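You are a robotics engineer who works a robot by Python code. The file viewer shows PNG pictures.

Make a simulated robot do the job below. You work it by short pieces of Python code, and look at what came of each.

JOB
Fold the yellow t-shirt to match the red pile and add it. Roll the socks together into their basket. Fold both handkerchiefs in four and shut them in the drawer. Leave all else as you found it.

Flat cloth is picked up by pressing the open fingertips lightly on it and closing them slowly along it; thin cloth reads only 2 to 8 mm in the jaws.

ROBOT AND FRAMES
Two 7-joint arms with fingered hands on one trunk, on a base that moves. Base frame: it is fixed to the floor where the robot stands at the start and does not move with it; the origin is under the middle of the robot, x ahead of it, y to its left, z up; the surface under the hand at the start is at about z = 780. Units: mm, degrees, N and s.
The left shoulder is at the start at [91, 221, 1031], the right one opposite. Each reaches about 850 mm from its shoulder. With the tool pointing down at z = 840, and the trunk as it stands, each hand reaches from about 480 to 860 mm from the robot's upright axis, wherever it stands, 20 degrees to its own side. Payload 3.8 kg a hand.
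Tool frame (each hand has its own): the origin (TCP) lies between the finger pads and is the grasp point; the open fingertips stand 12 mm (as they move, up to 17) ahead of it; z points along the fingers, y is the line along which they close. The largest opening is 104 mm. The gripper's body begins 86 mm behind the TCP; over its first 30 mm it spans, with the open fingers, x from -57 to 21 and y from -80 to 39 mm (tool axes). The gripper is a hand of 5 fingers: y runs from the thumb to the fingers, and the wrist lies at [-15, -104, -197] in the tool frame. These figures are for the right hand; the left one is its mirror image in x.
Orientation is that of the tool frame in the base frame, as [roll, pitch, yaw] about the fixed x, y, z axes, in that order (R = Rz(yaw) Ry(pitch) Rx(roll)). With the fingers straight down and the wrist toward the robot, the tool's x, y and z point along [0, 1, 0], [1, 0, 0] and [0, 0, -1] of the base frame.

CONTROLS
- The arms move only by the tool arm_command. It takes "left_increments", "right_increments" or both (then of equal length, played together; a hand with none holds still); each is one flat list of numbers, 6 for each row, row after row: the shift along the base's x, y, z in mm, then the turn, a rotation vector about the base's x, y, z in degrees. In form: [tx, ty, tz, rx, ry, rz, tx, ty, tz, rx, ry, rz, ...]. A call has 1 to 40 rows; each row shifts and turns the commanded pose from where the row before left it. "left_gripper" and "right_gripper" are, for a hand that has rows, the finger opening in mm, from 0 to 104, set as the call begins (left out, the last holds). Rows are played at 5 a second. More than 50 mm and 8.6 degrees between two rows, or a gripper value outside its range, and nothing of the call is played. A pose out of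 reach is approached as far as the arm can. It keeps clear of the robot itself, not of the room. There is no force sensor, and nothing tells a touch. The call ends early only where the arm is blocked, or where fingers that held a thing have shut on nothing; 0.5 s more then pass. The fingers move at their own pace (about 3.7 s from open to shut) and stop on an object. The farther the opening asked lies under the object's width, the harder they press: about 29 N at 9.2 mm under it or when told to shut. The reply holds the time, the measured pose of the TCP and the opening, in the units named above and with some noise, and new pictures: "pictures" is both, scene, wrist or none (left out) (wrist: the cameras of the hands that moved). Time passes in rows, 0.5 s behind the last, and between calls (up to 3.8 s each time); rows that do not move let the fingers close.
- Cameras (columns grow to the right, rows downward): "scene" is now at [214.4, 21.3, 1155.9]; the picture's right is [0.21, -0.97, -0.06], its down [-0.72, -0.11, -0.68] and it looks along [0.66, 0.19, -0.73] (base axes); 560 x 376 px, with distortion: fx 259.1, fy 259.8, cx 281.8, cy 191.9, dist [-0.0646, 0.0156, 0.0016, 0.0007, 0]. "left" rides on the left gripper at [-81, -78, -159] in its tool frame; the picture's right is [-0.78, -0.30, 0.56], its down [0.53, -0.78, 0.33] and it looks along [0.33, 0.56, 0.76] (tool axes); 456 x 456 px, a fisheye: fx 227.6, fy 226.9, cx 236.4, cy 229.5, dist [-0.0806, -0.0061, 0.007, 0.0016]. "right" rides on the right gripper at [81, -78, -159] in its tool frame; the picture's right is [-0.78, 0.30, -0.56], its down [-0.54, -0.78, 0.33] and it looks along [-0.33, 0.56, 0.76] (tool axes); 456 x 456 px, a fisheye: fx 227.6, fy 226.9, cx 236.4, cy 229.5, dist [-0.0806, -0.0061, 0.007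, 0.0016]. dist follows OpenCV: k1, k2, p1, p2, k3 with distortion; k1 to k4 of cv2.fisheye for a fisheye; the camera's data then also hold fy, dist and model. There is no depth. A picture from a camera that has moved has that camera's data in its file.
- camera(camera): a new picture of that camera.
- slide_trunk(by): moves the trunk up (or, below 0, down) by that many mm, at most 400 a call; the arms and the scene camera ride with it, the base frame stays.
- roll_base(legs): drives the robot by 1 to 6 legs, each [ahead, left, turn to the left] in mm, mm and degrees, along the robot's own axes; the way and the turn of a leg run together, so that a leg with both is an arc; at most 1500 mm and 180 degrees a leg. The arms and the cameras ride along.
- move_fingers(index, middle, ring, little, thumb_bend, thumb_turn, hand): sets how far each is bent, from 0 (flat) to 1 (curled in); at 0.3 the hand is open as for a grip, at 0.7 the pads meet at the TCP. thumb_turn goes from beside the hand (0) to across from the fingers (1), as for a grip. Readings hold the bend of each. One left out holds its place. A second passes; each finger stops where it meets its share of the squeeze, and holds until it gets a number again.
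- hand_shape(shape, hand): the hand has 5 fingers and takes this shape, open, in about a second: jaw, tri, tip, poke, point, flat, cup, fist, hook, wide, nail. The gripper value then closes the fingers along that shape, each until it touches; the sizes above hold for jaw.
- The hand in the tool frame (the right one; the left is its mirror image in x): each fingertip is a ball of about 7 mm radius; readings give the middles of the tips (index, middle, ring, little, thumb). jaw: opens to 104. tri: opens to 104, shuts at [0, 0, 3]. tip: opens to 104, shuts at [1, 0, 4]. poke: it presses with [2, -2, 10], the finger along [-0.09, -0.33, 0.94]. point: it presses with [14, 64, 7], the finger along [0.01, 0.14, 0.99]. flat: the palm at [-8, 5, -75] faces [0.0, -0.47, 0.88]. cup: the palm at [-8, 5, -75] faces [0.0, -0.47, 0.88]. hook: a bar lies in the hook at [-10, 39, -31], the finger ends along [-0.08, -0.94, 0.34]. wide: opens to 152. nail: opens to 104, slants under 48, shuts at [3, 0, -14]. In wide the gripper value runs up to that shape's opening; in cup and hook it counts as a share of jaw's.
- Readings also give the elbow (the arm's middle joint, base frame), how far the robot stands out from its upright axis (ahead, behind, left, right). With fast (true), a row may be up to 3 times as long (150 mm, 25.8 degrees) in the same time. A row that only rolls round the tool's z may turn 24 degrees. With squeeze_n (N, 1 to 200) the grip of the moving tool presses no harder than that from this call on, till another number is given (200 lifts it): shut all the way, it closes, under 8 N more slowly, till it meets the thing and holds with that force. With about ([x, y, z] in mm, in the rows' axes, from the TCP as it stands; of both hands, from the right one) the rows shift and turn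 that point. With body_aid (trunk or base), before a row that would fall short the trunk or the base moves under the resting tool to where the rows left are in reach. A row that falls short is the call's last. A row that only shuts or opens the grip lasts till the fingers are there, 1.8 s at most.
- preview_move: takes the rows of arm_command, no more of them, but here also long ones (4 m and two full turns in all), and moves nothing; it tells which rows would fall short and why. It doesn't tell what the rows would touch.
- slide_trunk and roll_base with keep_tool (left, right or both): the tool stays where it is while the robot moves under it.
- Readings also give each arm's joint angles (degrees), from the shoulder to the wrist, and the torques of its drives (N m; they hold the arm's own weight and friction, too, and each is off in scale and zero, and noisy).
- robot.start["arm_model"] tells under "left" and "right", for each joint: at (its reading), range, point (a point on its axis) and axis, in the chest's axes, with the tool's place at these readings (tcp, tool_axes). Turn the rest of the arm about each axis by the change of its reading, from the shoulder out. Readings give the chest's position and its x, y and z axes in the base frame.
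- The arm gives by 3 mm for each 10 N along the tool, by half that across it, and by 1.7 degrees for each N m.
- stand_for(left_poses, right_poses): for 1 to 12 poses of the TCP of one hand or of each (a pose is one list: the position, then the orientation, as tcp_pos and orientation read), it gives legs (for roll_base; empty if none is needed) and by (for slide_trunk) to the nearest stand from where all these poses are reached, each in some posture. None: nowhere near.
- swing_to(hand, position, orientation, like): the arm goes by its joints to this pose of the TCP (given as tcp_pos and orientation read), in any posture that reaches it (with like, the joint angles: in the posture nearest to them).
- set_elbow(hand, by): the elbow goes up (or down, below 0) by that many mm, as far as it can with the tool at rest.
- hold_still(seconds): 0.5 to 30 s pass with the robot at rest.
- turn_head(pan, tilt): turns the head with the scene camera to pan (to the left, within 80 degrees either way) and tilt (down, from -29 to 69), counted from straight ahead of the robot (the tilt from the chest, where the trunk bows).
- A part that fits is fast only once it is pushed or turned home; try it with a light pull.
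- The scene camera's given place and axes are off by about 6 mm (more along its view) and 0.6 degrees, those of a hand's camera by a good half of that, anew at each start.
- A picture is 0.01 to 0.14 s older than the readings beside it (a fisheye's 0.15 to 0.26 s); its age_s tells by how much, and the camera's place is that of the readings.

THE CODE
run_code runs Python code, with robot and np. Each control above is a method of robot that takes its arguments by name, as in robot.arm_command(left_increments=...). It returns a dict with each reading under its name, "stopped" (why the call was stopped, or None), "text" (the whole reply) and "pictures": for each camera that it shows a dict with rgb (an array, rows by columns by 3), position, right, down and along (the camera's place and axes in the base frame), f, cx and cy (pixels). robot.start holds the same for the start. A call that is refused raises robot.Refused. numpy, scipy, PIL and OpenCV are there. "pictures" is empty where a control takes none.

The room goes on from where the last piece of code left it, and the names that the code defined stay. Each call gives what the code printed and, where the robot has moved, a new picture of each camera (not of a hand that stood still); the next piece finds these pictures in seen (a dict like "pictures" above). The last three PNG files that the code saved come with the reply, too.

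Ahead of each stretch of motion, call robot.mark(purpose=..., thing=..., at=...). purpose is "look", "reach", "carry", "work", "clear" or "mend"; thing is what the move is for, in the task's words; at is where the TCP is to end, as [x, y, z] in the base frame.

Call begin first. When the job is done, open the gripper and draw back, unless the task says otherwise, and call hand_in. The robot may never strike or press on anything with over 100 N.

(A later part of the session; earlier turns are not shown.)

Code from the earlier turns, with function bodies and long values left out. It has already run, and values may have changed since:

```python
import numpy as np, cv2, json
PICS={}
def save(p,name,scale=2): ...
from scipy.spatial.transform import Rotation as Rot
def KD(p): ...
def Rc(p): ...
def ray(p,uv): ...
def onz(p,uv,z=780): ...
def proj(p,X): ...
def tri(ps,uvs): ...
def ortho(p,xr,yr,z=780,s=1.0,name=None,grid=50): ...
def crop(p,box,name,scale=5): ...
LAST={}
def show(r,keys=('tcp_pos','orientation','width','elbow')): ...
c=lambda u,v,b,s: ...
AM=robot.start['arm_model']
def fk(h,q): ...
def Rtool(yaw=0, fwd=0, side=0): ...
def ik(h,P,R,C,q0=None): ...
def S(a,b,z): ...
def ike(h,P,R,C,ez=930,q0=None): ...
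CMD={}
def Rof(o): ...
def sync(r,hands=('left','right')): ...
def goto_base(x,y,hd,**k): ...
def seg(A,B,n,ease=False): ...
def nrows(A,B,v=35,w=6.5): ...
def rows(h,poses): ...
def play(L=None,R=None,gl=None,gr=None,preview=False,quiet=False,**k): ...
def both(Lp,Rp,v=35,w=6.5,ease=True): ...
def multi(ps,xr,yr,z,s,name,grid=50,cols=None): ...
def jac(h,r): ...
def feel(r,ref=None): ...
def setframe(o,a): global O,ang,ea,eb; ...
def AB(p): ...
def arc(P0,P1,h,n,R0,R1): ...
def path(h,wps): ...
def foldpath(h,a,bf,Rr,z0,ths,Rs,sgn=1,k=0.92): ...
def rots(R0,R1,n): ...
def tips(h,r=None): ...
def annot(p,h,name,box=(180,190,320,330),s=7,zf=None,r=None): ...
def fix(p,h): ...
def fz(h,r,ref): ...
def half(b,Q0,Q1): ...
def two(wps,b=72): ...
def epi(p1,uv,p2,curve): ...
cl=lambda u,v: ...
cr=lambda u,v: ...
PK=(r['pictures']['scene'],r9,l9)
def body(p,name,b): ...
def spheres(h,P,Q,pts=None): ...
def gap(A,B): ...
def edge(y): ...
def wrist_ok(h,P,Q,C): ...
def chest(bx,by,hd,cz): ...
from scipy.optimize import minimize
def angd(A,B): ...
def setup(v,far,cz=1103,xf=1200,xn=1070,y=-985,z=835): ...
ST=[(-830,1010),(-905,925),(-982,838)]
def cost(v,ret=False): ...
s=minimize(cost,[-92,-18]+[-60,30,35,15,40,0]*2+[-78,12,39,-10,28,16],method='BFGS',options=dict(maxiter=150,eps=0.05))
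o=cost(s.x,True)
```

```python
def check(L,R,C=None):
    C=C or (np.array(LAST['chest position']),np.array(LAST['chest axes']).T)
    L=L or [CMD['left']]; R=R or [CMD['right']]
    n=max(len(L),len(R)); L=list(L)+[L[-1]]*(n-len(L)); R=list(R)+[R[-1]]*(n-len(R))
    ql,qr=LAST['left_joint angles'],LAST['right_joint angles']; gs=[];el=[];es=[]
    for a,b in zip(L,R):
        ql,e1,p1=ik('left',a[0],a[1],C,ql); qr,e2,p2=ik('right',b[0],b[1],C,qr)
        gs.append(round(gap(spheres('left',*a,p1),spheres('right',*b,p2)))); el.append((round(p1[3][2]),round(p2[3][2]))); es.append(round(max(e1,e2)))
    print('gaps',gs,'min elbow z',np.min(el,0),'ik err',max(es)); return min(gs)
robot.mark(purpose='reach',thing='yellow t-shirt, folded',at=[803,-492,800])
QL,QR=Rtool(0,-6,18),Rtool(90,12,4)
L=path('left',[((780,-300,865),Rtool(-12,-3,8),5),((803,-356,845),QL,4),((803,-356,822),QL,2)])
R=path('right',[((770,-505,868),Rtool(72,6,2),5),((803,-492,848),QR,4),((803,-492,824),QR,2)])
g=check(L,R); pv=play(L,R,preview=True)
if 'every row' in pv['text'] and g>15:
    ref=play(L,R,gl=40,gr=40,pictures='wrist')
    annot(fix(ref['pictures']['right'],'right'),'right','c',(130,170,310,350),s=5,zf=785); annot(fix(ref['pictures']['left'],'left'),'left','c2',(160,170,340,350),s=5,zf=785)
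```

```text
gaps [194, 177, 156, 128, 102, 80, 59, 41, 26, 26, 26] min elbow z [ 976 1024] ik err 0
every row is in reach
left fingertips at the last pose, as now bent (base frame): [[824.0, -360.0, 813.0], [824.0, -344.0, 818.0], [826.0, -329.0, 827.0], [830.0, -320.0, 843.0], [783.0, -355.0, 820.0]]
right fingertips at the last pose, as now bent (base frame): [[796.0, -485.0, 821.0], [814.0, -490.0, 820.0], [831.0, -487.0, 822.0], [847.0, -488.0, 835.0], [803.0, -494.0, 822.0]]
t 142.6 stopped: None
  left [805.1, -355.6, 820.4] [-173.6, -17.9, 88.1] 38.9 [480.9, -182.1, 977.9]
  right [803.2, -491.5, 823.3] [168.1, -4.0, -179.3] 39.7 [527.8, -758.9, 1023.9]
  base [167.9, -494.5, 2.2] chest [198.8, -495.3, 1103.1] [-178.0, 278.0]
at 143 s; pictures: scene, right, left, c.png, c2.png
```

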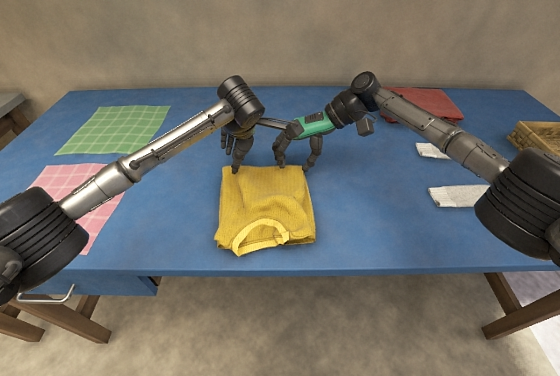

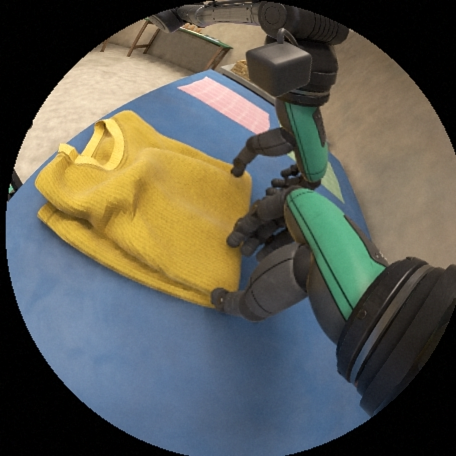

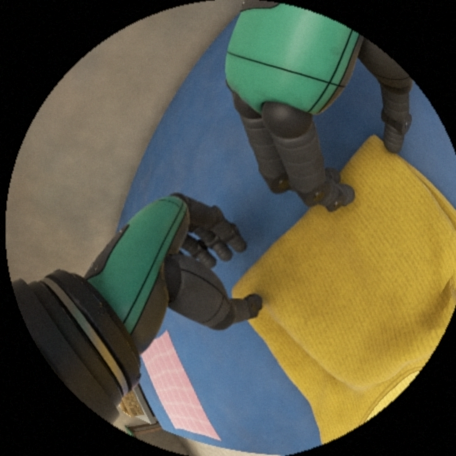

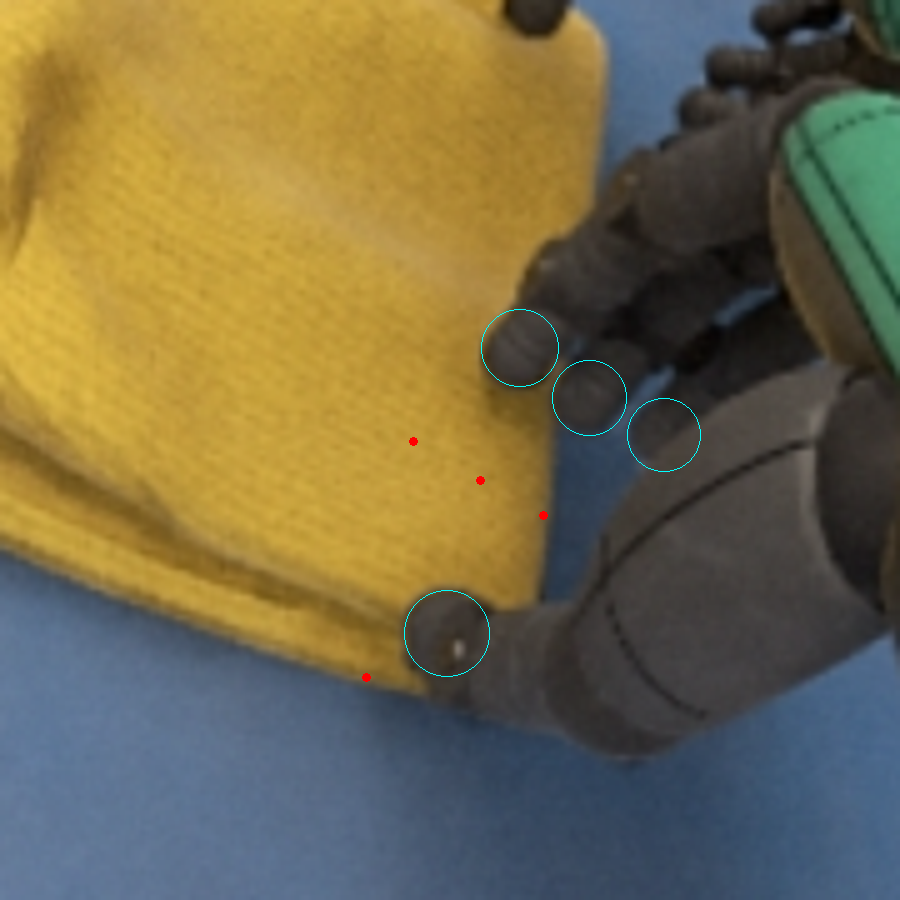

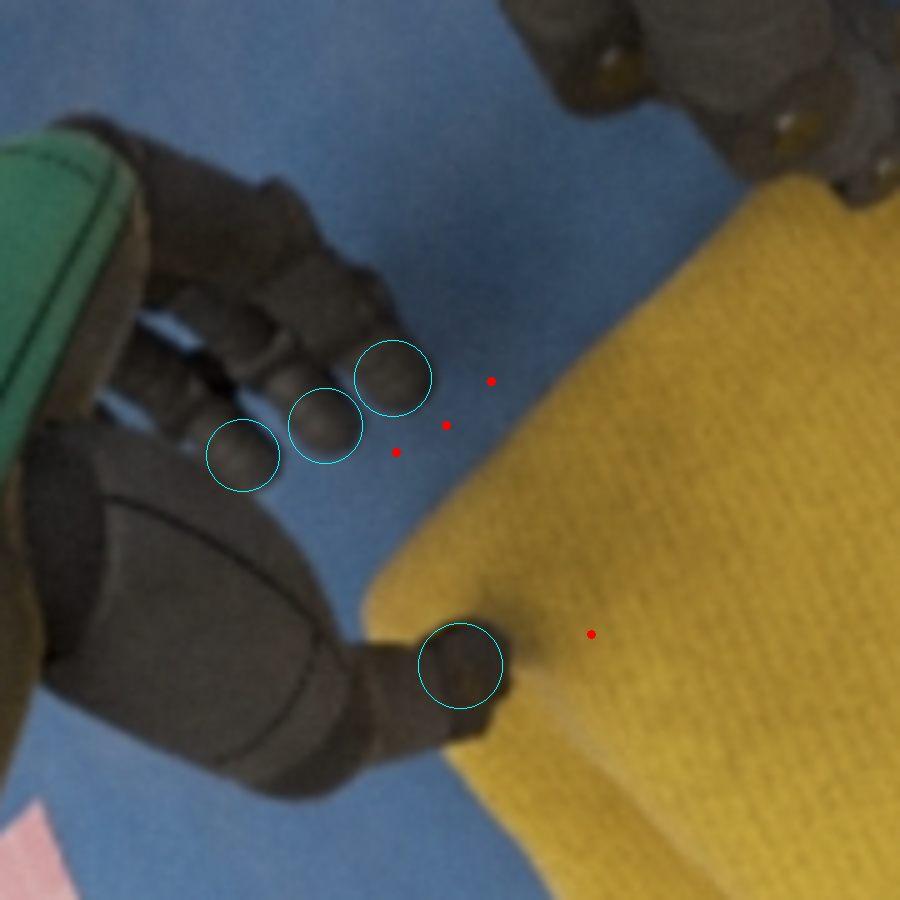

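```python
L=path('left',[((803,-356,812),QL,2),((803,-356,797),QL,3)]); R=path('right',[((803,-498,820),QR,2),((803,-498,800),QR,3)])
r=play(L,R,gl=44,gr=48,pictures='wrist',quiet=True); feel(r,ref); print(tips('left').round(),tips('right').round())
annot(fix(r['pictures']['right'],'right'),'right','c',(130,120,330,350),s=4); annot(fix(r['pictures']['left'],'left'),'left','c2',(160,90,430,350),s=4)
```

```text
left cmd [ 803. -356.  797.] err [ 1.2 -0.5  1.9] w 43.8 tipz [  4.4   4.1  -0.1 -12.3   3.3] tau [10.34, -0.37, 4.85, 2.49, -0.13, 0.05, 0.13] F~[ 0.7 -0.2  3.9]
right cmd [ 803. -498.  800.] err [0.2 0.2 3.4] w 47.3 tipz [  4.    3.8   1.1 -11.5   3.1] tau [13.98, 0.38, 2.78, 1.83, 0.13, 0.07, -0.12] F~[ 0.7 -1.   5.6]
[[ 834. -361.  790.]
 [ 833. -345.  796.]
 [ 834. -330.  805.]
 [ 837. -321.  820.]
 [ 775. -355.  799.]] [[ 798. -468.  806.]
 [ 814. -466.  806.]
 [ 832. -467.  807.]
 [ 847. -466.  819.]
 [ 803. -528.  794.]]
at 144 s; pictures: scene, right, left, c.png, c2.png
```

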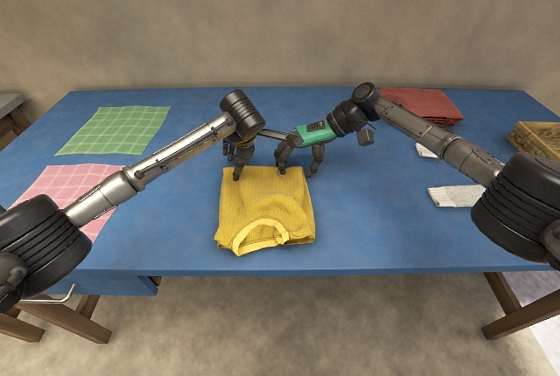

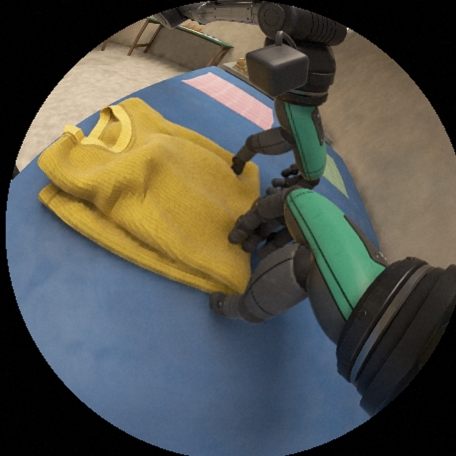

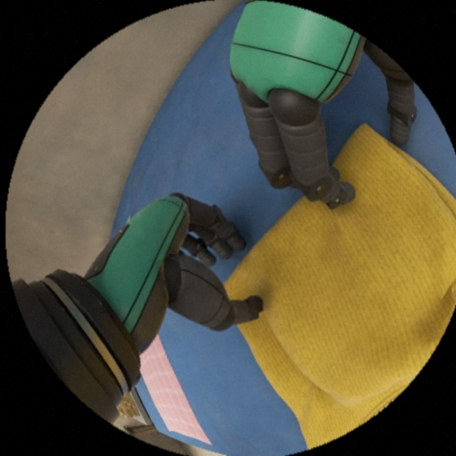

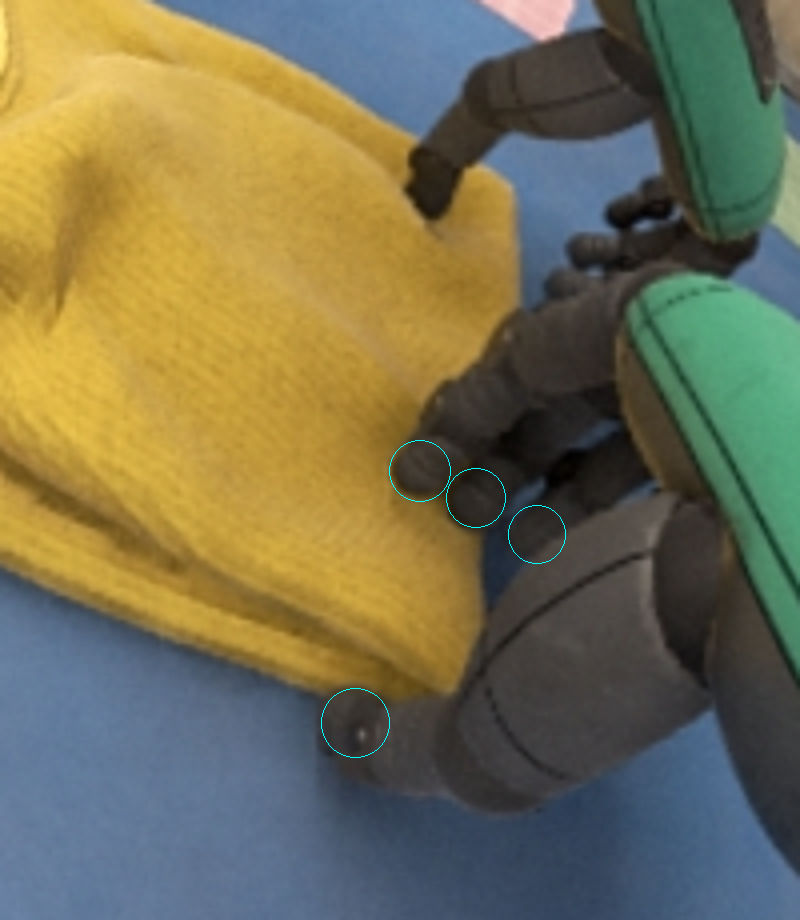

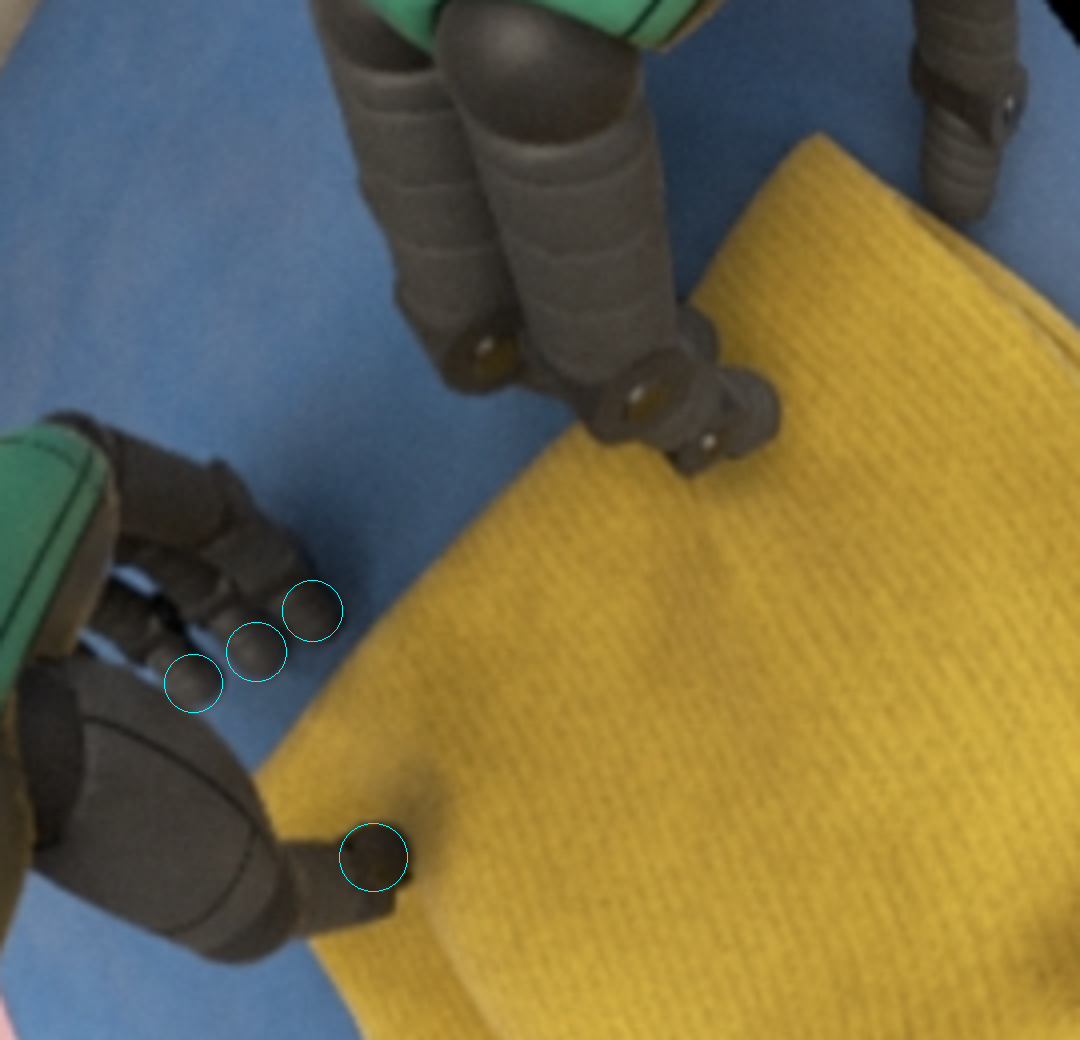

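```python
QR=Rtool(90,13,4)
R=path('right',[((803,-501,814),QR,1),((803,-505,814),QR,2),((803,-505,799),QR,2)])
r=play(None,R,gr=34,quiet=True); feel(r,ref)
robot.mark(purpose='carry',thing='yellow t-shirt, onto the red pile',at=[1066,-982,838])
L=path('left',[((800,-355,796),QL,1),((786,-355,792),QL,8),((786,-355,792),QL,2)])
R=path('right',[((803,-503,798),QR,1),((803,-492,794),QR,7),((803,-492,794),QR,3)])
r=play(L,R,gl=0,gr=0,quiet=True); feel(r,ref); print(r['left_fingertips'],r['right_fingertips'])
L=path('left',[((786,-354,845),QL,3)]); R=path('right',[((803,-492,848),QR,3)])
r=play(L,R,pictures='both')
annot(fix(r['pictures']['right'],'right'),'right','c',(30,90,330,350),s=3); annot(fix(r['pictures']['left'],'left'),'left','c2',(160,90,456,400),s=3)
```

```text
left cmd [ 803. -356.  797.] err [ 1.7 -0.6  1.7] w 44.1 tipz [  3.8   4.1  -0.1 -12.3   3.3] tau [10.54, -0.71, 4.73, 2.16, -0.12, -0.15, 0.07] F~[ 1.6 -0.4  3.4]
right cmd [ 803. -505.  799.] err [-0.1  0.4  2.4] w 32.2 tipz [  3.6   4.2   1.1 -12.7   3. ] tau [13.93, 0.5, 3.06, 1.86, 0.02, 0.0, -0.16] F~[ 0.9 -0.7  5.5]
left cmd [ 786. -355.  792.] err [ 1.1 -1.2  4.9] w 0.0 tipz [  5.4   4.9   1.2 -12.5   3.2] tau [7.99, 0.42, 3.29, 1.36, 0.18, -0.13, 0.13] F~[ 0.4 -0.9  8.6]
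right cmd [ 803. -492.  794.] err [-0.4  0.6  7.3] w 0.0 tipz [  5.    2.9  -0.5 -12.8   3.5] tau [9.37, 0.46, 0.22, 1.69, -0.9, -0.04, -0.22] F~[ 1.1 -1.9 13.5]
[[-6.0, 3.5, 5.4], [8.0, 5.0, 4.9], [28.1, 0.1, 1.2], [41.5, 1.6, -12.5], [-0.4, -11.9, 3.2]] [[7.2, 4.4, 5.0], [-12.0, 9.8, 2.9], [-28.4, 1.6, -0.5], [-41.9, 2.9, -12.8], [-0.7, -9.4, 3.5]]
t 149.6 stopped: None
  left [787.0, -354.3, 843.8] [-173.6, -17.9, 88.0] 0.0 [477.9, -169.1, 982.0]
  right [802.9, -491.6, 847.1] [167.2, -3.9, -179.3] 0.0 [529.1, -768.8, 1031.0]
  base [167.8, -494.5, 2.2] chest [199.2, -495.2, 1102.4] [-178.0, 278.0]
at 150 s; pictures: scene, right, left, c.png, c2.png
```

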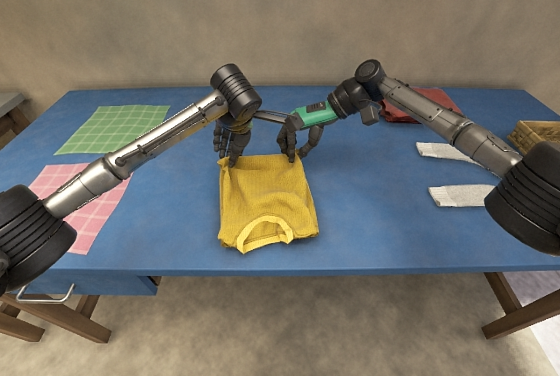

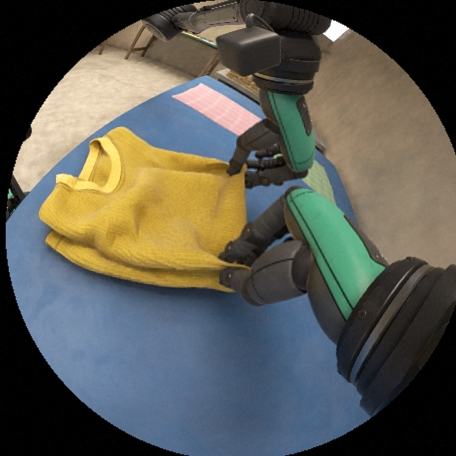

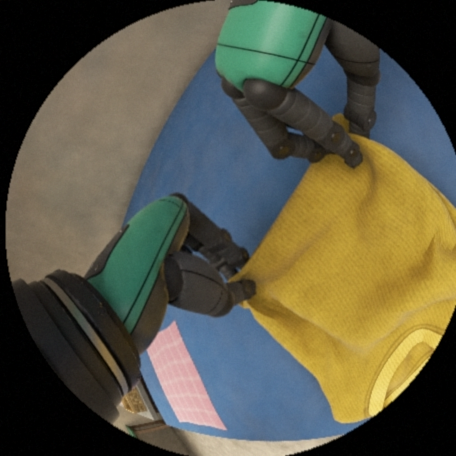

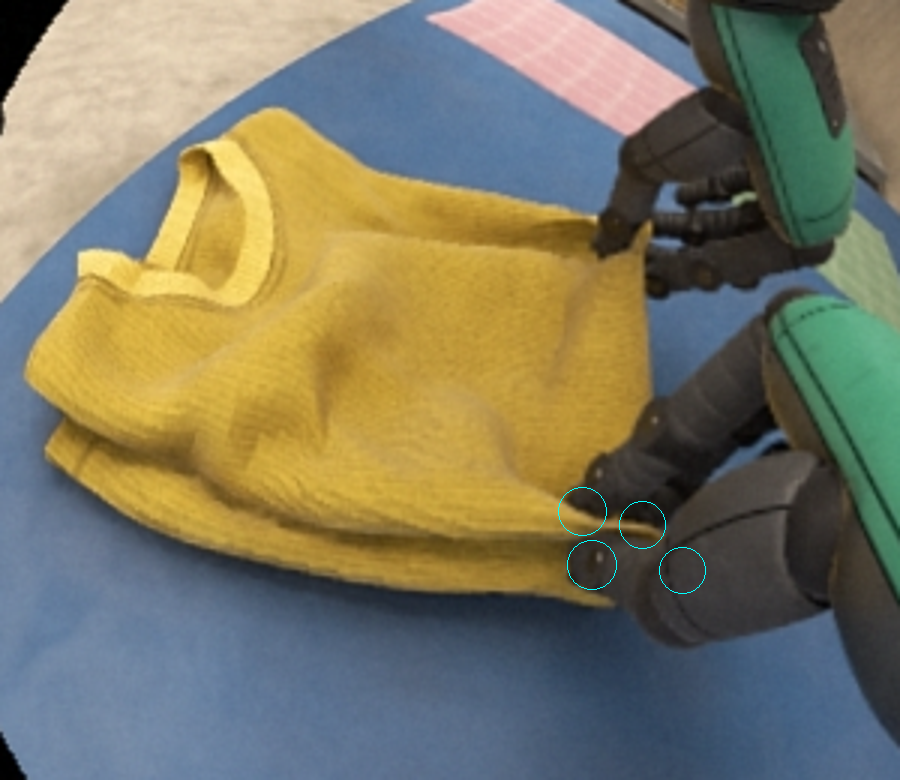

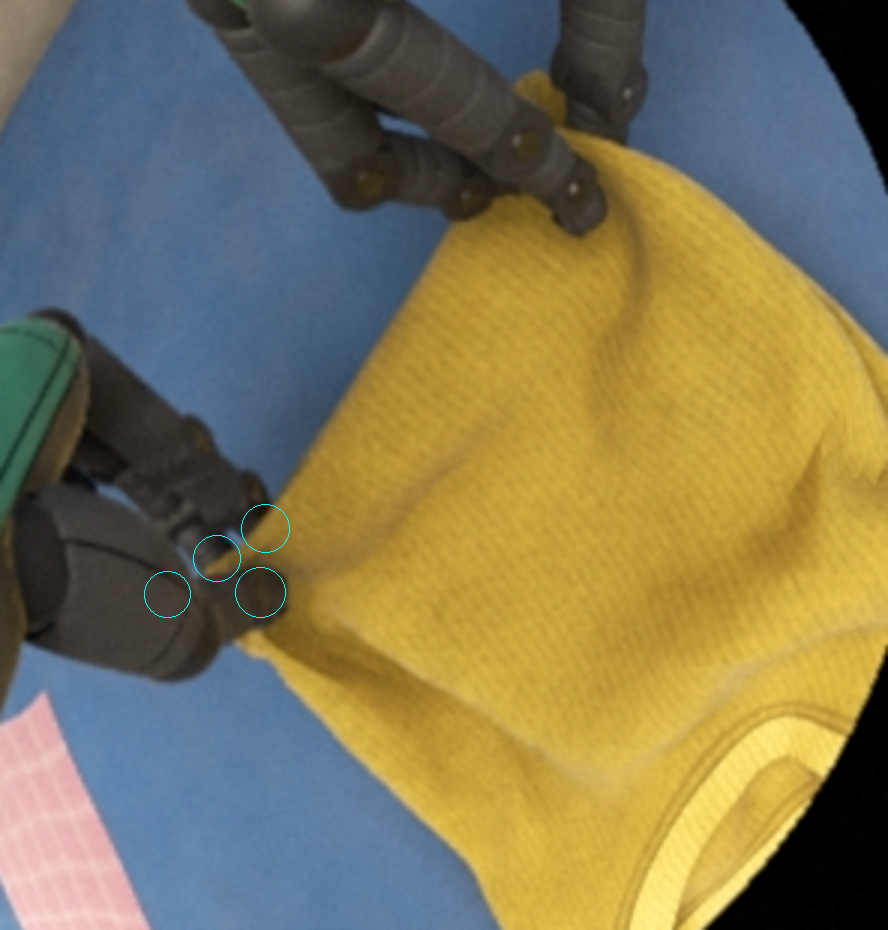

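```python
def pair(cx,cy,z,hd,ql,qr,sp=138):
    # hd: heading of the line from the right grip to the left grip
    u=np.array([np.cos(np.radians(hd)),np.sin(np.radians(hd))])*sp/2
    return (np.array([cx+u[0],cy+u[1],z]),Rtool(*ql)),(np.array([cx-u[0],cy-u[1],z+3]),Rtool(*qr))
def pairpath(keys):
    L=[];R=[]
    for k0,k1,n in zip(keys[:-1],keys[1:],[k[-1] for k in keys[1:]]):
        for i in range(1,n+1):
            s=i/n; f=lambda j:np.array(k0[j],float)*(1-s)+np.array(k1[j],float)*s
            a,b=pair(f(0),f(1),f(2),f(3),f(4),f(5)); L.append(a);R.append(b)
    return L,R
K0=(794.5,-423,845,96.6,(0,-6,18),(90,13,4),0)
K1=(775,-428,940,96,(0,0,20),(88,18,4),5)
K2=(790,-440,1068,84,(-12,5,24),(74,25,6),7)
L,R=pairpath([K0,K1,K2]); g=check(L,R); pv=play(L,R,preview=True)
if 'every row' in pv['text'] and g>12:
    r=play(L,R,pictures='both'); save(r['pictures']['scene'],'a'); crop(r['pictures']['right'],(60,120,330,400),'c',3)
```

```text
gaps [41, 42, 43, 44, 45, 45, 46, 46, 47, 48, 48, 49] min elbow z [ 988 1036] ik err 0
every row is in reach
left fingertips at the last pose, as now bent (base frame): [[802.0, -376.0, 1060.0], [804.0, -360.0, 1068.0], [802.0, -346.0, 1078.0], [804.0, -339.0, 1095.0], [786.0, -366.0, 1063.0]]
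right fingertips at the last pose, as now bent (base frame): [[778.0, -500.0, 1069.0], [797.0, -501.0, 1071.0], [811.0, -514.0, 1068.0], [825.0, -520.0, 1079.0], [782.0, -515.0, 1064.0]]
t 152.7 stopped: None
  left [798.6, -372.2, 1067.2] [174.5, -23.7, 80.2] 0.0 [504.9, -180.1, 1074.9]
  right [783.4, -507.9, 1070.2] [155.2, -5.5, 166.7] 0.0 [504.9, -854.0, 1101.2]
  base [167.8, -494.5, 2.2] chest [198.4, -495.4, 1103.2] [-178.0, 278.0]
at 153 s; pictures: scene, right, left, a.png, c.png
```

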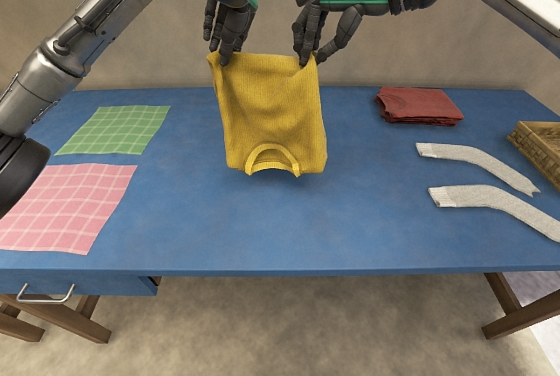

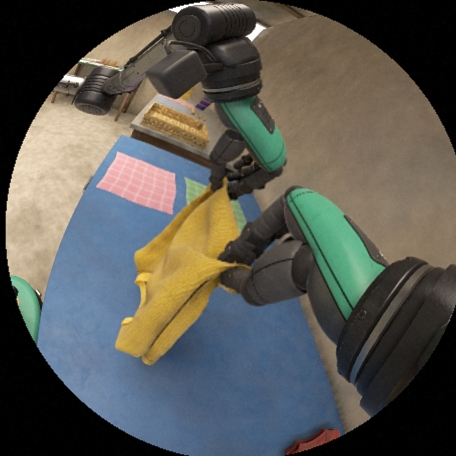

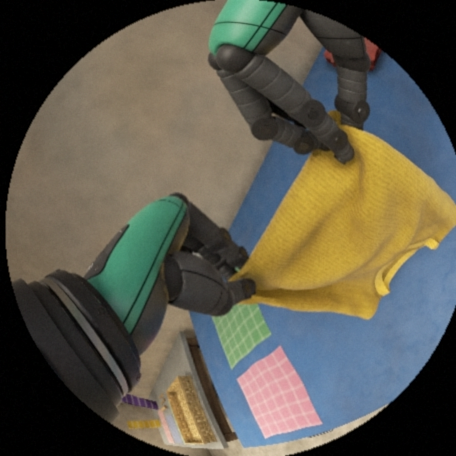

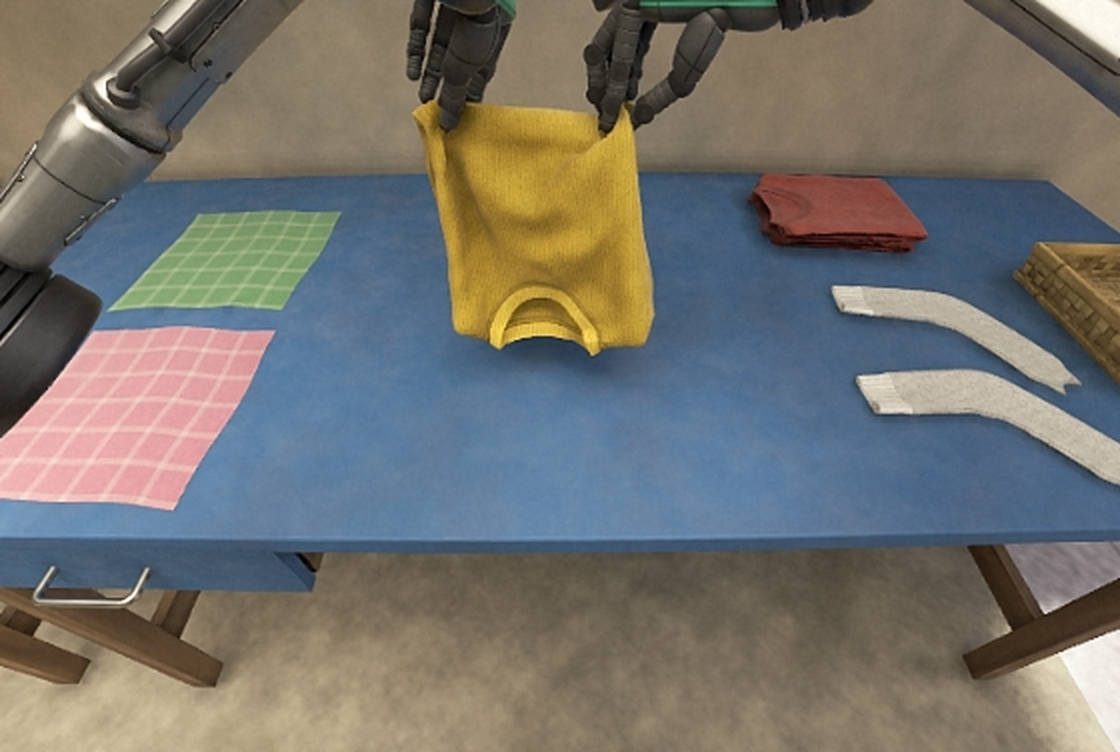

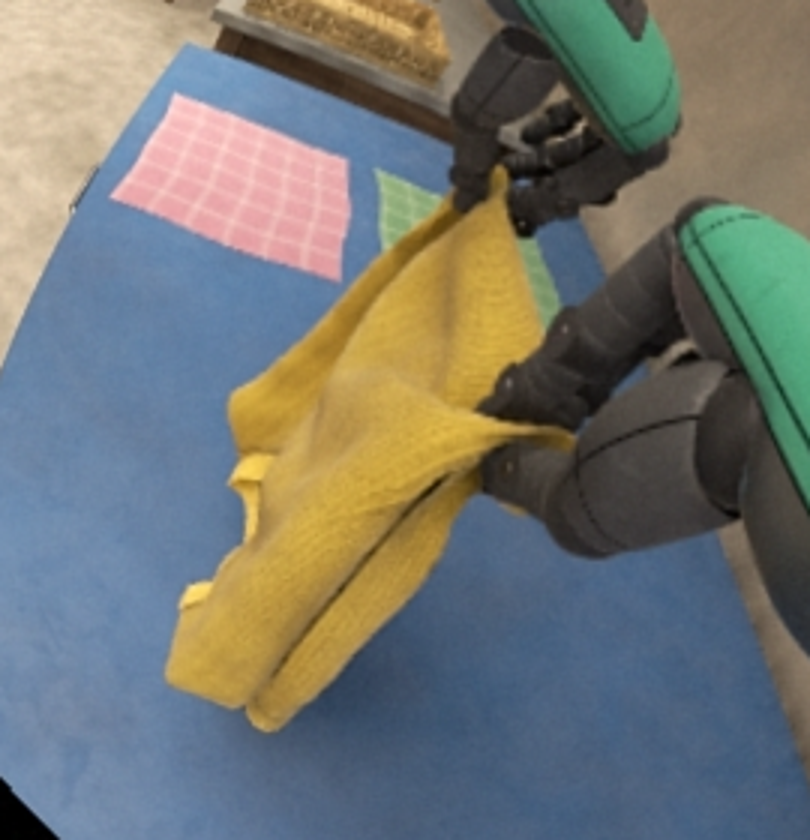

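```python
sA,lA,rA=seen['scene'],fix(seen['left'],'left'),fix(seen['right'],'right')
for nm,a,b,cc in[('tipL',(249.5,175.5),(386,295),(137.3,280.7)),('tipR',(297.5,177),(436,246),(120.7,322.3))]: print(nm,tri([sA,lA,rA],[a,b,cc]))
print('cornerR',tri([sA,rA],[(321,173),(60+240/3,120+705/3)]),'cornerL',tri([sA,lA],[(228,166),(371,318)]))
ST=[(-775,1058),(-835,1015),(-905,930),(-980,838)]
def cost(v,ret=False):
    by,hd=v[0]*10,v[1]; a=np.radians(abs(hd-2.4)); bx=edge(by)-(185*np.cos(a)+95*np.sin(a))-28; C=chest(bx,by,hd,1103); tot=0; o=[]
    for i,(y,z) in enumerate(ST):
        w=v[2+6*i:8+6*i]; Qf,Qn=Rtool(*w[:3]),Rtool(*w[3:]); Pf,Pn=(1198,y,z),(1060,y,z)
        m1,m2=wrist_ok('left',Pf,Qf,C),wrist_ok('right',Pn,Qn,C); Sf,Sn=spheres('left',Pf,Qf),spheres('right',Pn,Qn); g=gap(Sf,Sn)
        low=min((Sf[0][2:,2]-Sf[1][2:]).min(),(Sn[0][2:,2]-Sn[1][2:]).min())-830
        t1,t2=angd(Qf,Rtool(-92,0,22)),angd(Qn,Rtool(-5,18,4))
        tot+=((t1/10)**2+(t2/10)**2)*[0.3,0.3,0.5,1][i]+(max(0,3-m1)**2+max(0,3-m2)**2+max(0,22-g)**2+max(0,5-low)**2)*0.3
        if i: tot+=np.sum((w-v[2+6*(i-1):8+6*(i-1)])**2)*0.002
        o.append((np.round(w),np.round([m1,m2,g,low,t1,t2])))
    return (bx,by,hd,o) if ret else tot
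s=minimize(cost,[-89,-26]+[-88,7,46,-3,43,20]*3+[-86,5,38,-8,29,9],method='BFGS',options=dict(maxiter=150,eps=0.05))
SOL=cost(s.x,True); print(round(s.fun,1),np.round(SOL[:3],1)); [print(x) for x in SOL[3]]
```

```text
tipL (array([ 742.61588381, -395.11894775,  842.06056452]), [8.6, 6.3, 5.1])
tipR (array([ 721.49926236, -497.5492813 ,  861.88370793]), [7.2, 2.7, 5.0])
cornerR (array([ 752.03182922, -545.83077075,  848.78238026]), [9.8, 9.8]) cornerL (array([ 724.51467145, -364.80819843,  879.61474667]), [1.1, 1.1])
13.9 [ 329.4 -842.1  -29.2]
(array([-90.,   3.,  35.,  -4.,  48.,  21.]), array([  3.,   2.,  50., 207.,  14.,  35.]))
(array([-90.,   3.,  34.,  -6.,  34.,  14.]), array([  3.,   3.,  41., 177.,  12.,  19.]))
(array([-88.,   3.,  33.,  -8.,  26.,  10.]), array([ 4.,  3., 31., 99., 13., 10.]))
(array([-85.,   8.,  40.,  -8.,  27.,  10.]), array([ 2.,  3., 22.,  7., 22., 10.]))
at 153 s; pictures: none, as the robot has not moved
```

```python
def pair(cx,cy,z,hd,ql,qr,sp=138,dz=None):
    u=np.array([np.cos(np.radians(hd)),np.sin(np.radians(hd))])*sp/2
    return (np.array([cx+u[0],cy+u[1],z]),Rtool(*ql)),(np.array([cx-u[0],cy-u[1],z+(3 if dz is None else dz)]),Rtool(*qr))
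def pairpath(keys):
    L=[];R=[]
    for k0,k1 in zip(keys[:-1],keys[1:]):
        n=k1[-1]
        for i in range(1,n+1):
            s=i/n; f=lambda j:np.array(k0[j],float)*(1-s)+np.array(k1[j],float)*s
            a,b=pair(f(0),f(1),f(2),f(3),f(4),f(5),dz=f(6)); L.append(a);R.append(b)
    return L,R
K2=(790,-440,1068,84,(-12,5,24),(74,25,6),3,0)
K3=(860,-375,1066,0,(-90,3,27),(-2,28,8),-10,16)
L,R=pairpath([K2,K3]); g=check(L,R); pv=play(L,R,preview=True)
CMDs=dict(CMD)
for hd in(-10,-20,-29):
    C=chest(168,-494,hd,1103); print(hd,[round(wrist_ok(h,*P[-1],C)) for h,P in(('left',L),('right',R))])
```

```text
gaps [49, 48, 48, 48, 48, 47, 47, 47, 47, 46, 46, 46, 46, 34, -1, -16] min elbow z [1071 1101] ik err 16
left hand would fall short: row 15, 16 (row 15: the arm is stretched; short by 3.0 mm and 2.0 degrees; no clear posture reaches the last pose from here; it does with the base 100.0 mm ahead and 0.0 to the left; it does with the tool turned by [19.0, -21.0, 11.0] degrees about the base axes; with body_aid the robot looks for a place from which the rows are in reach)
left fingertips at the last pose, as now bent (base frame): [[926.0, -381.0, 1058.0], [943.0, -379.0, 1067.0], [955.0, -374.0, 1078.0], [962.0, -376.0, 1095.0], [932.0, -362.0, 1062.0]]
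right fingertips at the last pose, as now bent (base frame): [[797.0, -367.0, 1055.0], [802.0, -385.0, 1057.0], [793.0, -402.0, 1053.0], [790.0, -418.0, 1063.0], [786.0, -376.0, 1050.0]]
-10 [17, 93]
-20 [49, 60]
-29 [72, 33]
at 154 s; pictures: scene
```

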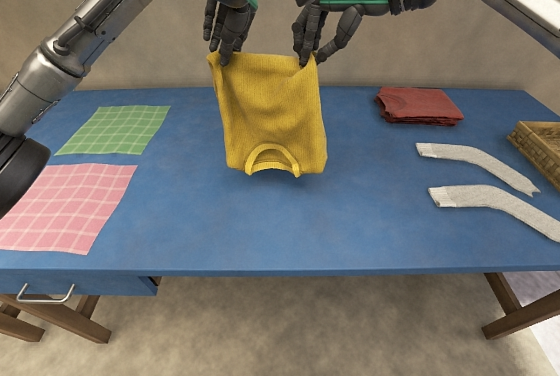

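```python
K3=(850,-385,1066,28,(-64,4,25),(22,28,7),-10,11)
L,R=pairpath([K2,K3]); g=check(L,R); pv=play(L,R,preview=True)
for hd in(-10,-29):
    C=chest(168,-494,hd,1103); print(hd,[round(wrist_ok(h,*P[-1],C)) for h,P in(('left',L),('right',R))]); check(L[-1:],R[-1:],C)
BX,BY,BH=329,-848,-29
K4=(850+BX-168,-385+BY+494)+K3[2:]
KS=[K4,(1129,-770,1050,1,(-90,3,35),(-3,46,20),-10,7),(1129,-835,1012,1,(-90,3,34),(-6,35,14),-10,4),(1129,-905,930,1,(-88,3,33),(-8,26,10),-6,4),(1129,-976,842,-4,(-85,8,41),(-8,27,10),2,4)]
L2,R2=pairpath(KS); check(L2,R2,chest(BX,BY,BH,1103))
```

```text
gaps [49, 49, 49, 49, 49, 50, 50, 50, 50, 50, 51] min elbow z [1071 1101] ik err 0
every row is in reach
left fingertips at the last pose, as now bent (base frame): [[911.0, -359.0, 1058.0], [925.0, -351.0, 1066.0], [934.0, -341.0, 1077.0], [941.0, -338.0, 1093.0], [908.0, -340.0, 1061.0]]
right fingertips at the last pose, as now bent (base frame): [[792.0, -408.0, 1053.0], [804.0, -423.0, 1056.0], [802.0, -442.0, 1053.0], [805.0, -457.0, 1063.0], [785.0, -420.0, 1049.0]]
-10 [71, 127]
gaps [51] min elbow z [1060 1107] ik err 0
-29 [127, 59]
gaps [51] min elbow z [1020 1128] ik err 0
gaps [51, 51, 51, 52, 52, 34, 18, 17, 16, 15, 14, 18, 22, 20, 19, 22, 22, 18, 14] min elbow z [ 989 1028] ik err 43
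at 154 s; pictures: scene
```

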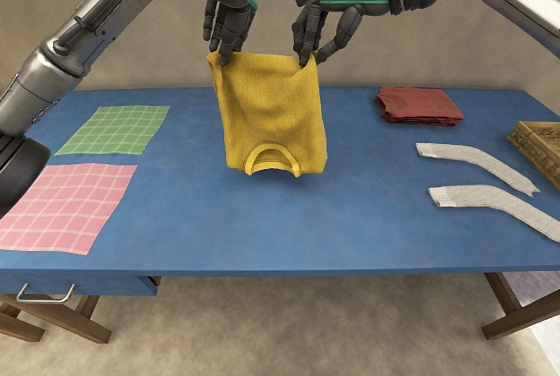

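```python
def listik(L,R,C):
    ql,qr=LAST['left_joint angles'],LAST['right_joint angles']
    for a,b in zip(L,R):
        ql,e1,p1=ik('left',a[0],a[1],C,ql); qr,e2,p2=ik('right',b[0],b[1],C,qr)
        print(a[0].round(),ql.round(),round(e1),round(wrist_ok('left',*a,C)),'|',qr.round(),round(e2),round(wrist_ok('right',*b,C)))
listik(L2,R2,chest(BX,BY,BH,1103))
```

```text
[1091. -715. 1064.] [ 66.  53.  -4.  82.  61. -90. -48.] 0 110 | [104. -17. -79.  62.  50. -40.  48.] 0 54
[1109. -724. 1061.] [ 69.  51.  -6.  77.  60. -88. -54.] 0 92 | [102. -19. -79.  60.  44. -38.  53.] 0 48
[1128. -733. 1059.] [ 74.  49.  -8.  70.  60. -87. -61.] 0 74 | [109. -20. -90.  57.  43. -31.  68.] 1 41
[1146. -742. 1057.] [ 78.  46. -10.  63.  60. -85. -68.] 0 56 | [107. -20. -90.  56.  33. -31.  76.] 9 32
[1163. -751. 1055.] [ 83.  44. -12.  55.  60. -84. -75.] 0 38 | [104. -20. -90.  56.  24. -31.  84.] 19 22
[1181. -760. 1052.] [ 88.  41. -14.  45.  60. -82. -84.] 0 20 | [102. -20. -90.  55.  15. -31.  92.] 31 11
[1198. -769. 1050.] [ 97.  37. -15.  30.  59. -80. -94.] 0 2 | [100. -20. -90.  55.   6. -31.  98.] 43 -2
[1198. -785. 1040.] [ 95.  36. -15.  32.  59. -79. -92.] 0 3 | [100. -20. -90.  54.  11. -32.  94.] 38 0
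[1198. -801. 1031.] [ 93.  35. -16.  33.  59. -77. -91.] 0 4 | [101. -20. -90.  53.  16. -34.  89.] 33 2
[1198. -818. 1022.] [ 92.  33. -16.  33.  59. -76. -90.] 0 5 | [101. -20. -90.  51.  21. -35.  85.] 29 3
[1198. -834. 1012.] [ 92.  32. -16.  33.  58. -75. -89.] 0 5 | [101. -20. -90.  50.  26. -37.  81.] 26 3
[1198. -851.  992.] [ 89.  31. -17.  34.  58. -72. -88.] 0 6 | [100. -20. -90.  48.  28. -37.  78.] 22 4
[1198. -869.  971.] [ 87.  29. -17.  35.  58. -70. -87.] 0 6 | [ 98. -20. -90.  46.  30. -37.  75.] 18 4
[1198. -886.  950.] [ 86.  27. -17.  34.  57. -67. -86.] 0 5 | [ 97. -20. -90.  44.  32. -38.  72.] 15 3
[1198. -904.  930.] [ 85.  25. -18.  31.  56. -64. -86.] 0 3 | [ 96. -20. -90.  42.  35. -37.  68.] 14 1
[1198. -923.  908.] [ 81.  24. -18.  35.  56. -59. -85.] 0 6 | [ 93. -20. -90.  39.  33. -35.  68.] 8 3
[1198. -942.  886.] [ 77.  22. -17.  36.  56. -54. -84.] 0 8 | [ 91. -20. -90.  36.  32. -32.  67.] 3 4
[1198. -962.  864.] [ 75.  20. -17.  36.  55. -48. -85.] 0 7 | [ 89. -20. -90.  33.  31. -29.  66.] 0 4
[1198. -981.  842.] [ 74.  17. -17.  33.  55. -42. -86.] 0 5 | [ 87. -19. -91.  32.  29. -26.  67.] 0 3
at 154 s; pictures: none, as the robot has not moved
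```

```python
def adduct(h,P,Q,C):
    w=np.array(P)+Q@[(-15 if h=='right' else 15),-104,-197]; sh=C[0]+C[1]@[39.6,(221 if h=='left' else -221),0]
    v=C[1].T@(w-sh); d=min(np.linalg.norm(v),622.8); al=np.degrees(np.arccos((293.6**2+d*d-329.3**2)/(2*293.6*d)))
    return np.degrees(np.arcsin(v[1]/np.linalg.norm(v)*(1 if h=='right' else -1)))-al
C=chest(BX,BY,BH,1103); print([round(adduct('right',*b,C),1) for b in R2])
ST=[(-770,1050),(-835,1012),(-905,930),(-980,840)]
def cost(v,ret=False):
    by,hd=v[0]*10,v[1]; a=np.radians(abs(hd-2.4)); bx=edge(by)-(185*np.cos(a)+95*np.sin(a))-28; tot=0; o=[]
    for i,(y,z) in enumerate(ST):
        C=chest(bx,by+(SHIFT if i<2 else 0),hd,1103)
        w=v[2+6*i:8+6*i]; Qf,Qn=Rtool(*w[:3]),Rtool(*w[3:]); Pf,Pn=(1198,y,z),(1060,y+(12 if i==3 else 0),z-(10 if i<3 else 0))
        m1,m2=wrist_ok('left',Pf,Qf,C),wrist_ok('right',Pn,Qn,C); Sf,Sn=spheres('left',Pf,Qf),spheres('right',Pn,Qn); g=gap(Sf,Sn); ad=adduct('right',Pn,Qn,C)
        low=min((Sf[0][2:,2]-Sf[1][2:]).min(),(Sn[0][2:,2]-Sn[1][2:]).min())-830
        t1,t2=angd(Qf,Rtool(-92,0,22)),angd(Qn,Rtool(-5,18,4))
        tot+=((t1/10)**2+(t2/10)**2)*[0.3,0.3,0.5,1][i]+(max(0,3-m1)**2+max(0,3-m2)**2+max(0,22-g)**2+max(0,5-low)**2+4*max(0,ad-ADM)**2)*0.3
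        if i: tot+=np.sum((w-v[2+6*(i-1):8+6*(i-1)])**2)*0.002
        o.append((np.round(w),np.round([m1,m2,g,low,t1,t2,ad])))
    return (bx,by,hd,o) if ret else tot
ADM=adduct('right',*R2[-1],C)
for SHIFT in(0,130):
    s=minimize(cost,[-80,-26]+[-88,7,46,-3,43,20]*3+[-86,5,38,-8,29,9],method='BFGS',options=dict(maxiter=150,eps=0.05))
    SOL=cost(s.x,True); print(SHIFT,round(s.fun,1),np.round(SOL[:3],1)); [print(x) for x in SOL[3]]
```

```text
[np.float64(22.4), np.float64(24.0), np.float64(26.1), np.float64(28.7), np.float64(32.0), np.float64(36.4), np.float64(43.8), np.float64(41.0), np.float64(39.1), np.float64(37.7), np.float64(36.8), np.float64(35.1), np.float64(33.9), np.float64(33.1), np.float64(32.9), np.float64(30.0), np.float64(27.7), np.float64(26.0), np.float64(24.9)]
0 38.6 [ 328.8 -841.4  -24.6]
(array([-89.,   4.,  38.,   2.,  52.,  28.]), array([  3.,  15.,  48., 177.,  17.,  44.,  27.]))
(array([-89.,   4.,  37.,  -5.,  36.,  16.]), array([  3.,  23.,  39., 162.,  16.,  21.,  24.]))
(array([-87.,   6.,  38.,  -7.,  29.,  12.]), array([ 3., 24., 31., 87., 18., 13., 18.]))
(array([-85.,  17.,  46., -10.,  28.,  28.]), array([-0., 19., 20.,  4., 31., 25.,  9.]))
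130 12.4 [ 330.1 -857.1  -29.4]
(array([-88.,   4.,  35.,  -4.,  34.,  16.]), array([  3.,  16.,  39., 202.,  14.,  21.,  25.]))
(array([-87.,   5.,  38.,  -6.,  28.,  12.]), array([  5.,  16.,  30., 169.,  17.,  12.,  21.]))
(array([-88.,   3.,  32.,  -3.,  34.,  17.]), array([ 3., 12., 44., 82., 11., 21., 25.]))
(array([-87.,   6.,  39.,  -6.,  29.,  12.]), array([ 2.,  3., 22.,  6., 19., 14., 25.]))
at 154 s; pictures: none, as the robot has not moved
```

```python
r=play(L,R,quiet=True)
r=robot.roll_base(legs=[[0,0,-31.3]],keep_tool='both'); show(r); sync(r)
if not r['stopped']:
    r=goto_base(322,-735,LAST['robot x, y, heading'][2])
    r=robot.turn_head(pan=20,tilt=22); save(r['pictures']['scene'],'a'); show(r)
```

```text
t 162.3 stopped: None
  left [910.4, -347.8, 1065.0] [175.7, -24.5, 28.1] 0.0 [552.0, -140.1, 1068.1]
  right [788.5, -413.0, 1054.6] [152.0, -6.1, 115.4] 0.0 [410.1, -758.1, 1150.0]
  base [171.5, -496.0, -28.4] chest [195.1, -510.0, 1102.9] [-178.0, 278.0]
t 165.8 stopped: None
  left [1064.1, -586.4, 1064.6] [175.7, -24.5, 28.2] 0.0 [705.0, -379.1, 1068.2]
  right [942.4, -651.9, 1054.4] [152.0, -6.1, 115.5] 0.0 [564.0, -996.9, 1150.0]
  base [325.3, -733.5, -28.4] chest [348.8, -749.8, 1103.0] [-178.0, 278.0]
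t 167.5 stopped: None
  left [1063.7, -585.8, 1064.7] [175.7, -24.5, 28.2] 0.0 [704.9, -378.1, 1067.9]
  right [942.1, -651.1, 1054.6] [152.0, -6.1, 115.5] 0.0 [564.0, -996.9, 1150.0]
  base [325.2, -733.3, -28.4] chest [348.4, -749.0, 1103.0] [-178.0, 278.0]
at 168 s; pictures: scene, right, left, a.png
```

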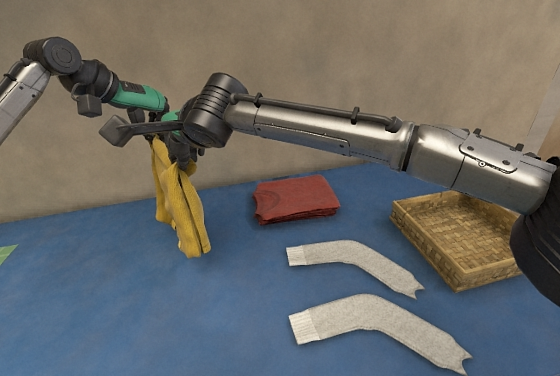

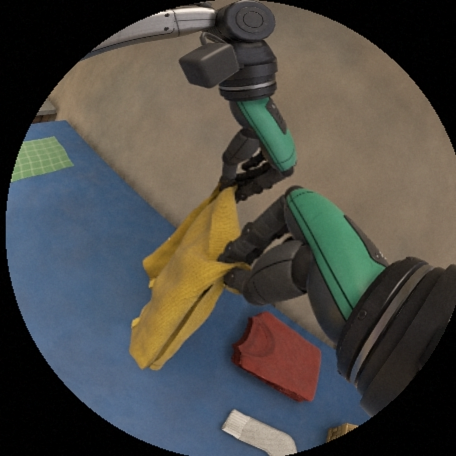

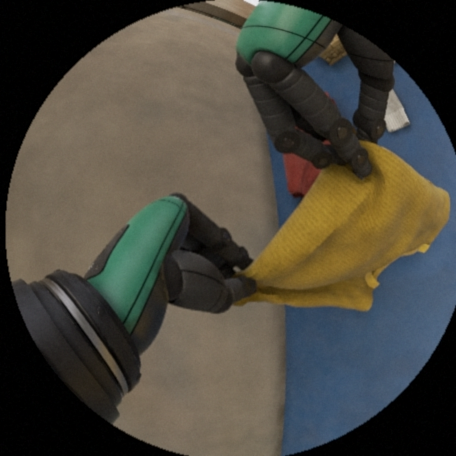

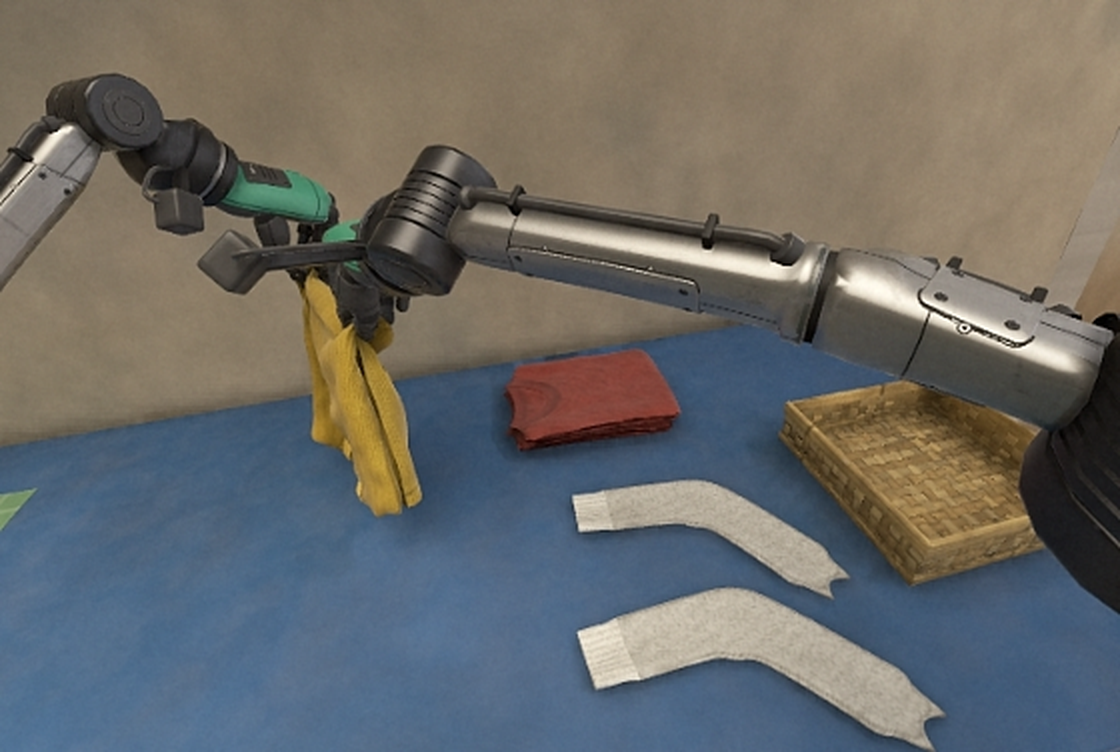

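```python
sB,rB=seen['scene'],fix(seen['right'],'right'); PICS['socks']=sB
multi([sB,rB],(1000,1290),(-1060,-720),812,2.0,'m',grid=20)
def cur():
    (pl,_),(pr,_)=CMD['left'],CMD['right']; d=pl-pr; return ((pl[0]+pr[0])/2,(pl[1]+pr[1])/2,pl[2],np.degrees(np.arctan2(d[1],d[0])))
K4=cur()+((-64,4,25),(22,28,7),-10,0); print(K4)
K5=(1128,-795,1056,1,(-88,4,36),(-4,34,16),-10,8)
L,R=pairpath([K4,K5]); g=check(L,R); pv=play(L,R,preview=True)
```

```text
(np.float64(1003.25), np.float64(-619.15), np.float64(1064.6), np.float64(28.289524602862368), (-64, 4, 25), (22, 28, 7), -10, 0)
gaps [49, 48, 47, 45, 44, 42, 41, 39] min elbow z [1059 1121] ik err 0
every row is in reach
left fingertips at the last pose, as now bent (base frame): [[1194.0, -799.0, 1048.0], [1209.0, -795.0, 1059.0], [1219.0, -792.0, 1072.0], [1224.0, -793.0, 1090.0], [1199.0, -782.0, 1052.0]]
right fingertips at the last pose, as now bent (base frame): [[1064.0, -789.0, 1047.0], [1071.0, -807.0, 1048.0], [1063.0, -824.0, 1041.0], [1059.0, -840.0, 1048.0], [1055.0, -799.0, 1040.0]]
at 168 s; pictures: scene, m.png
```

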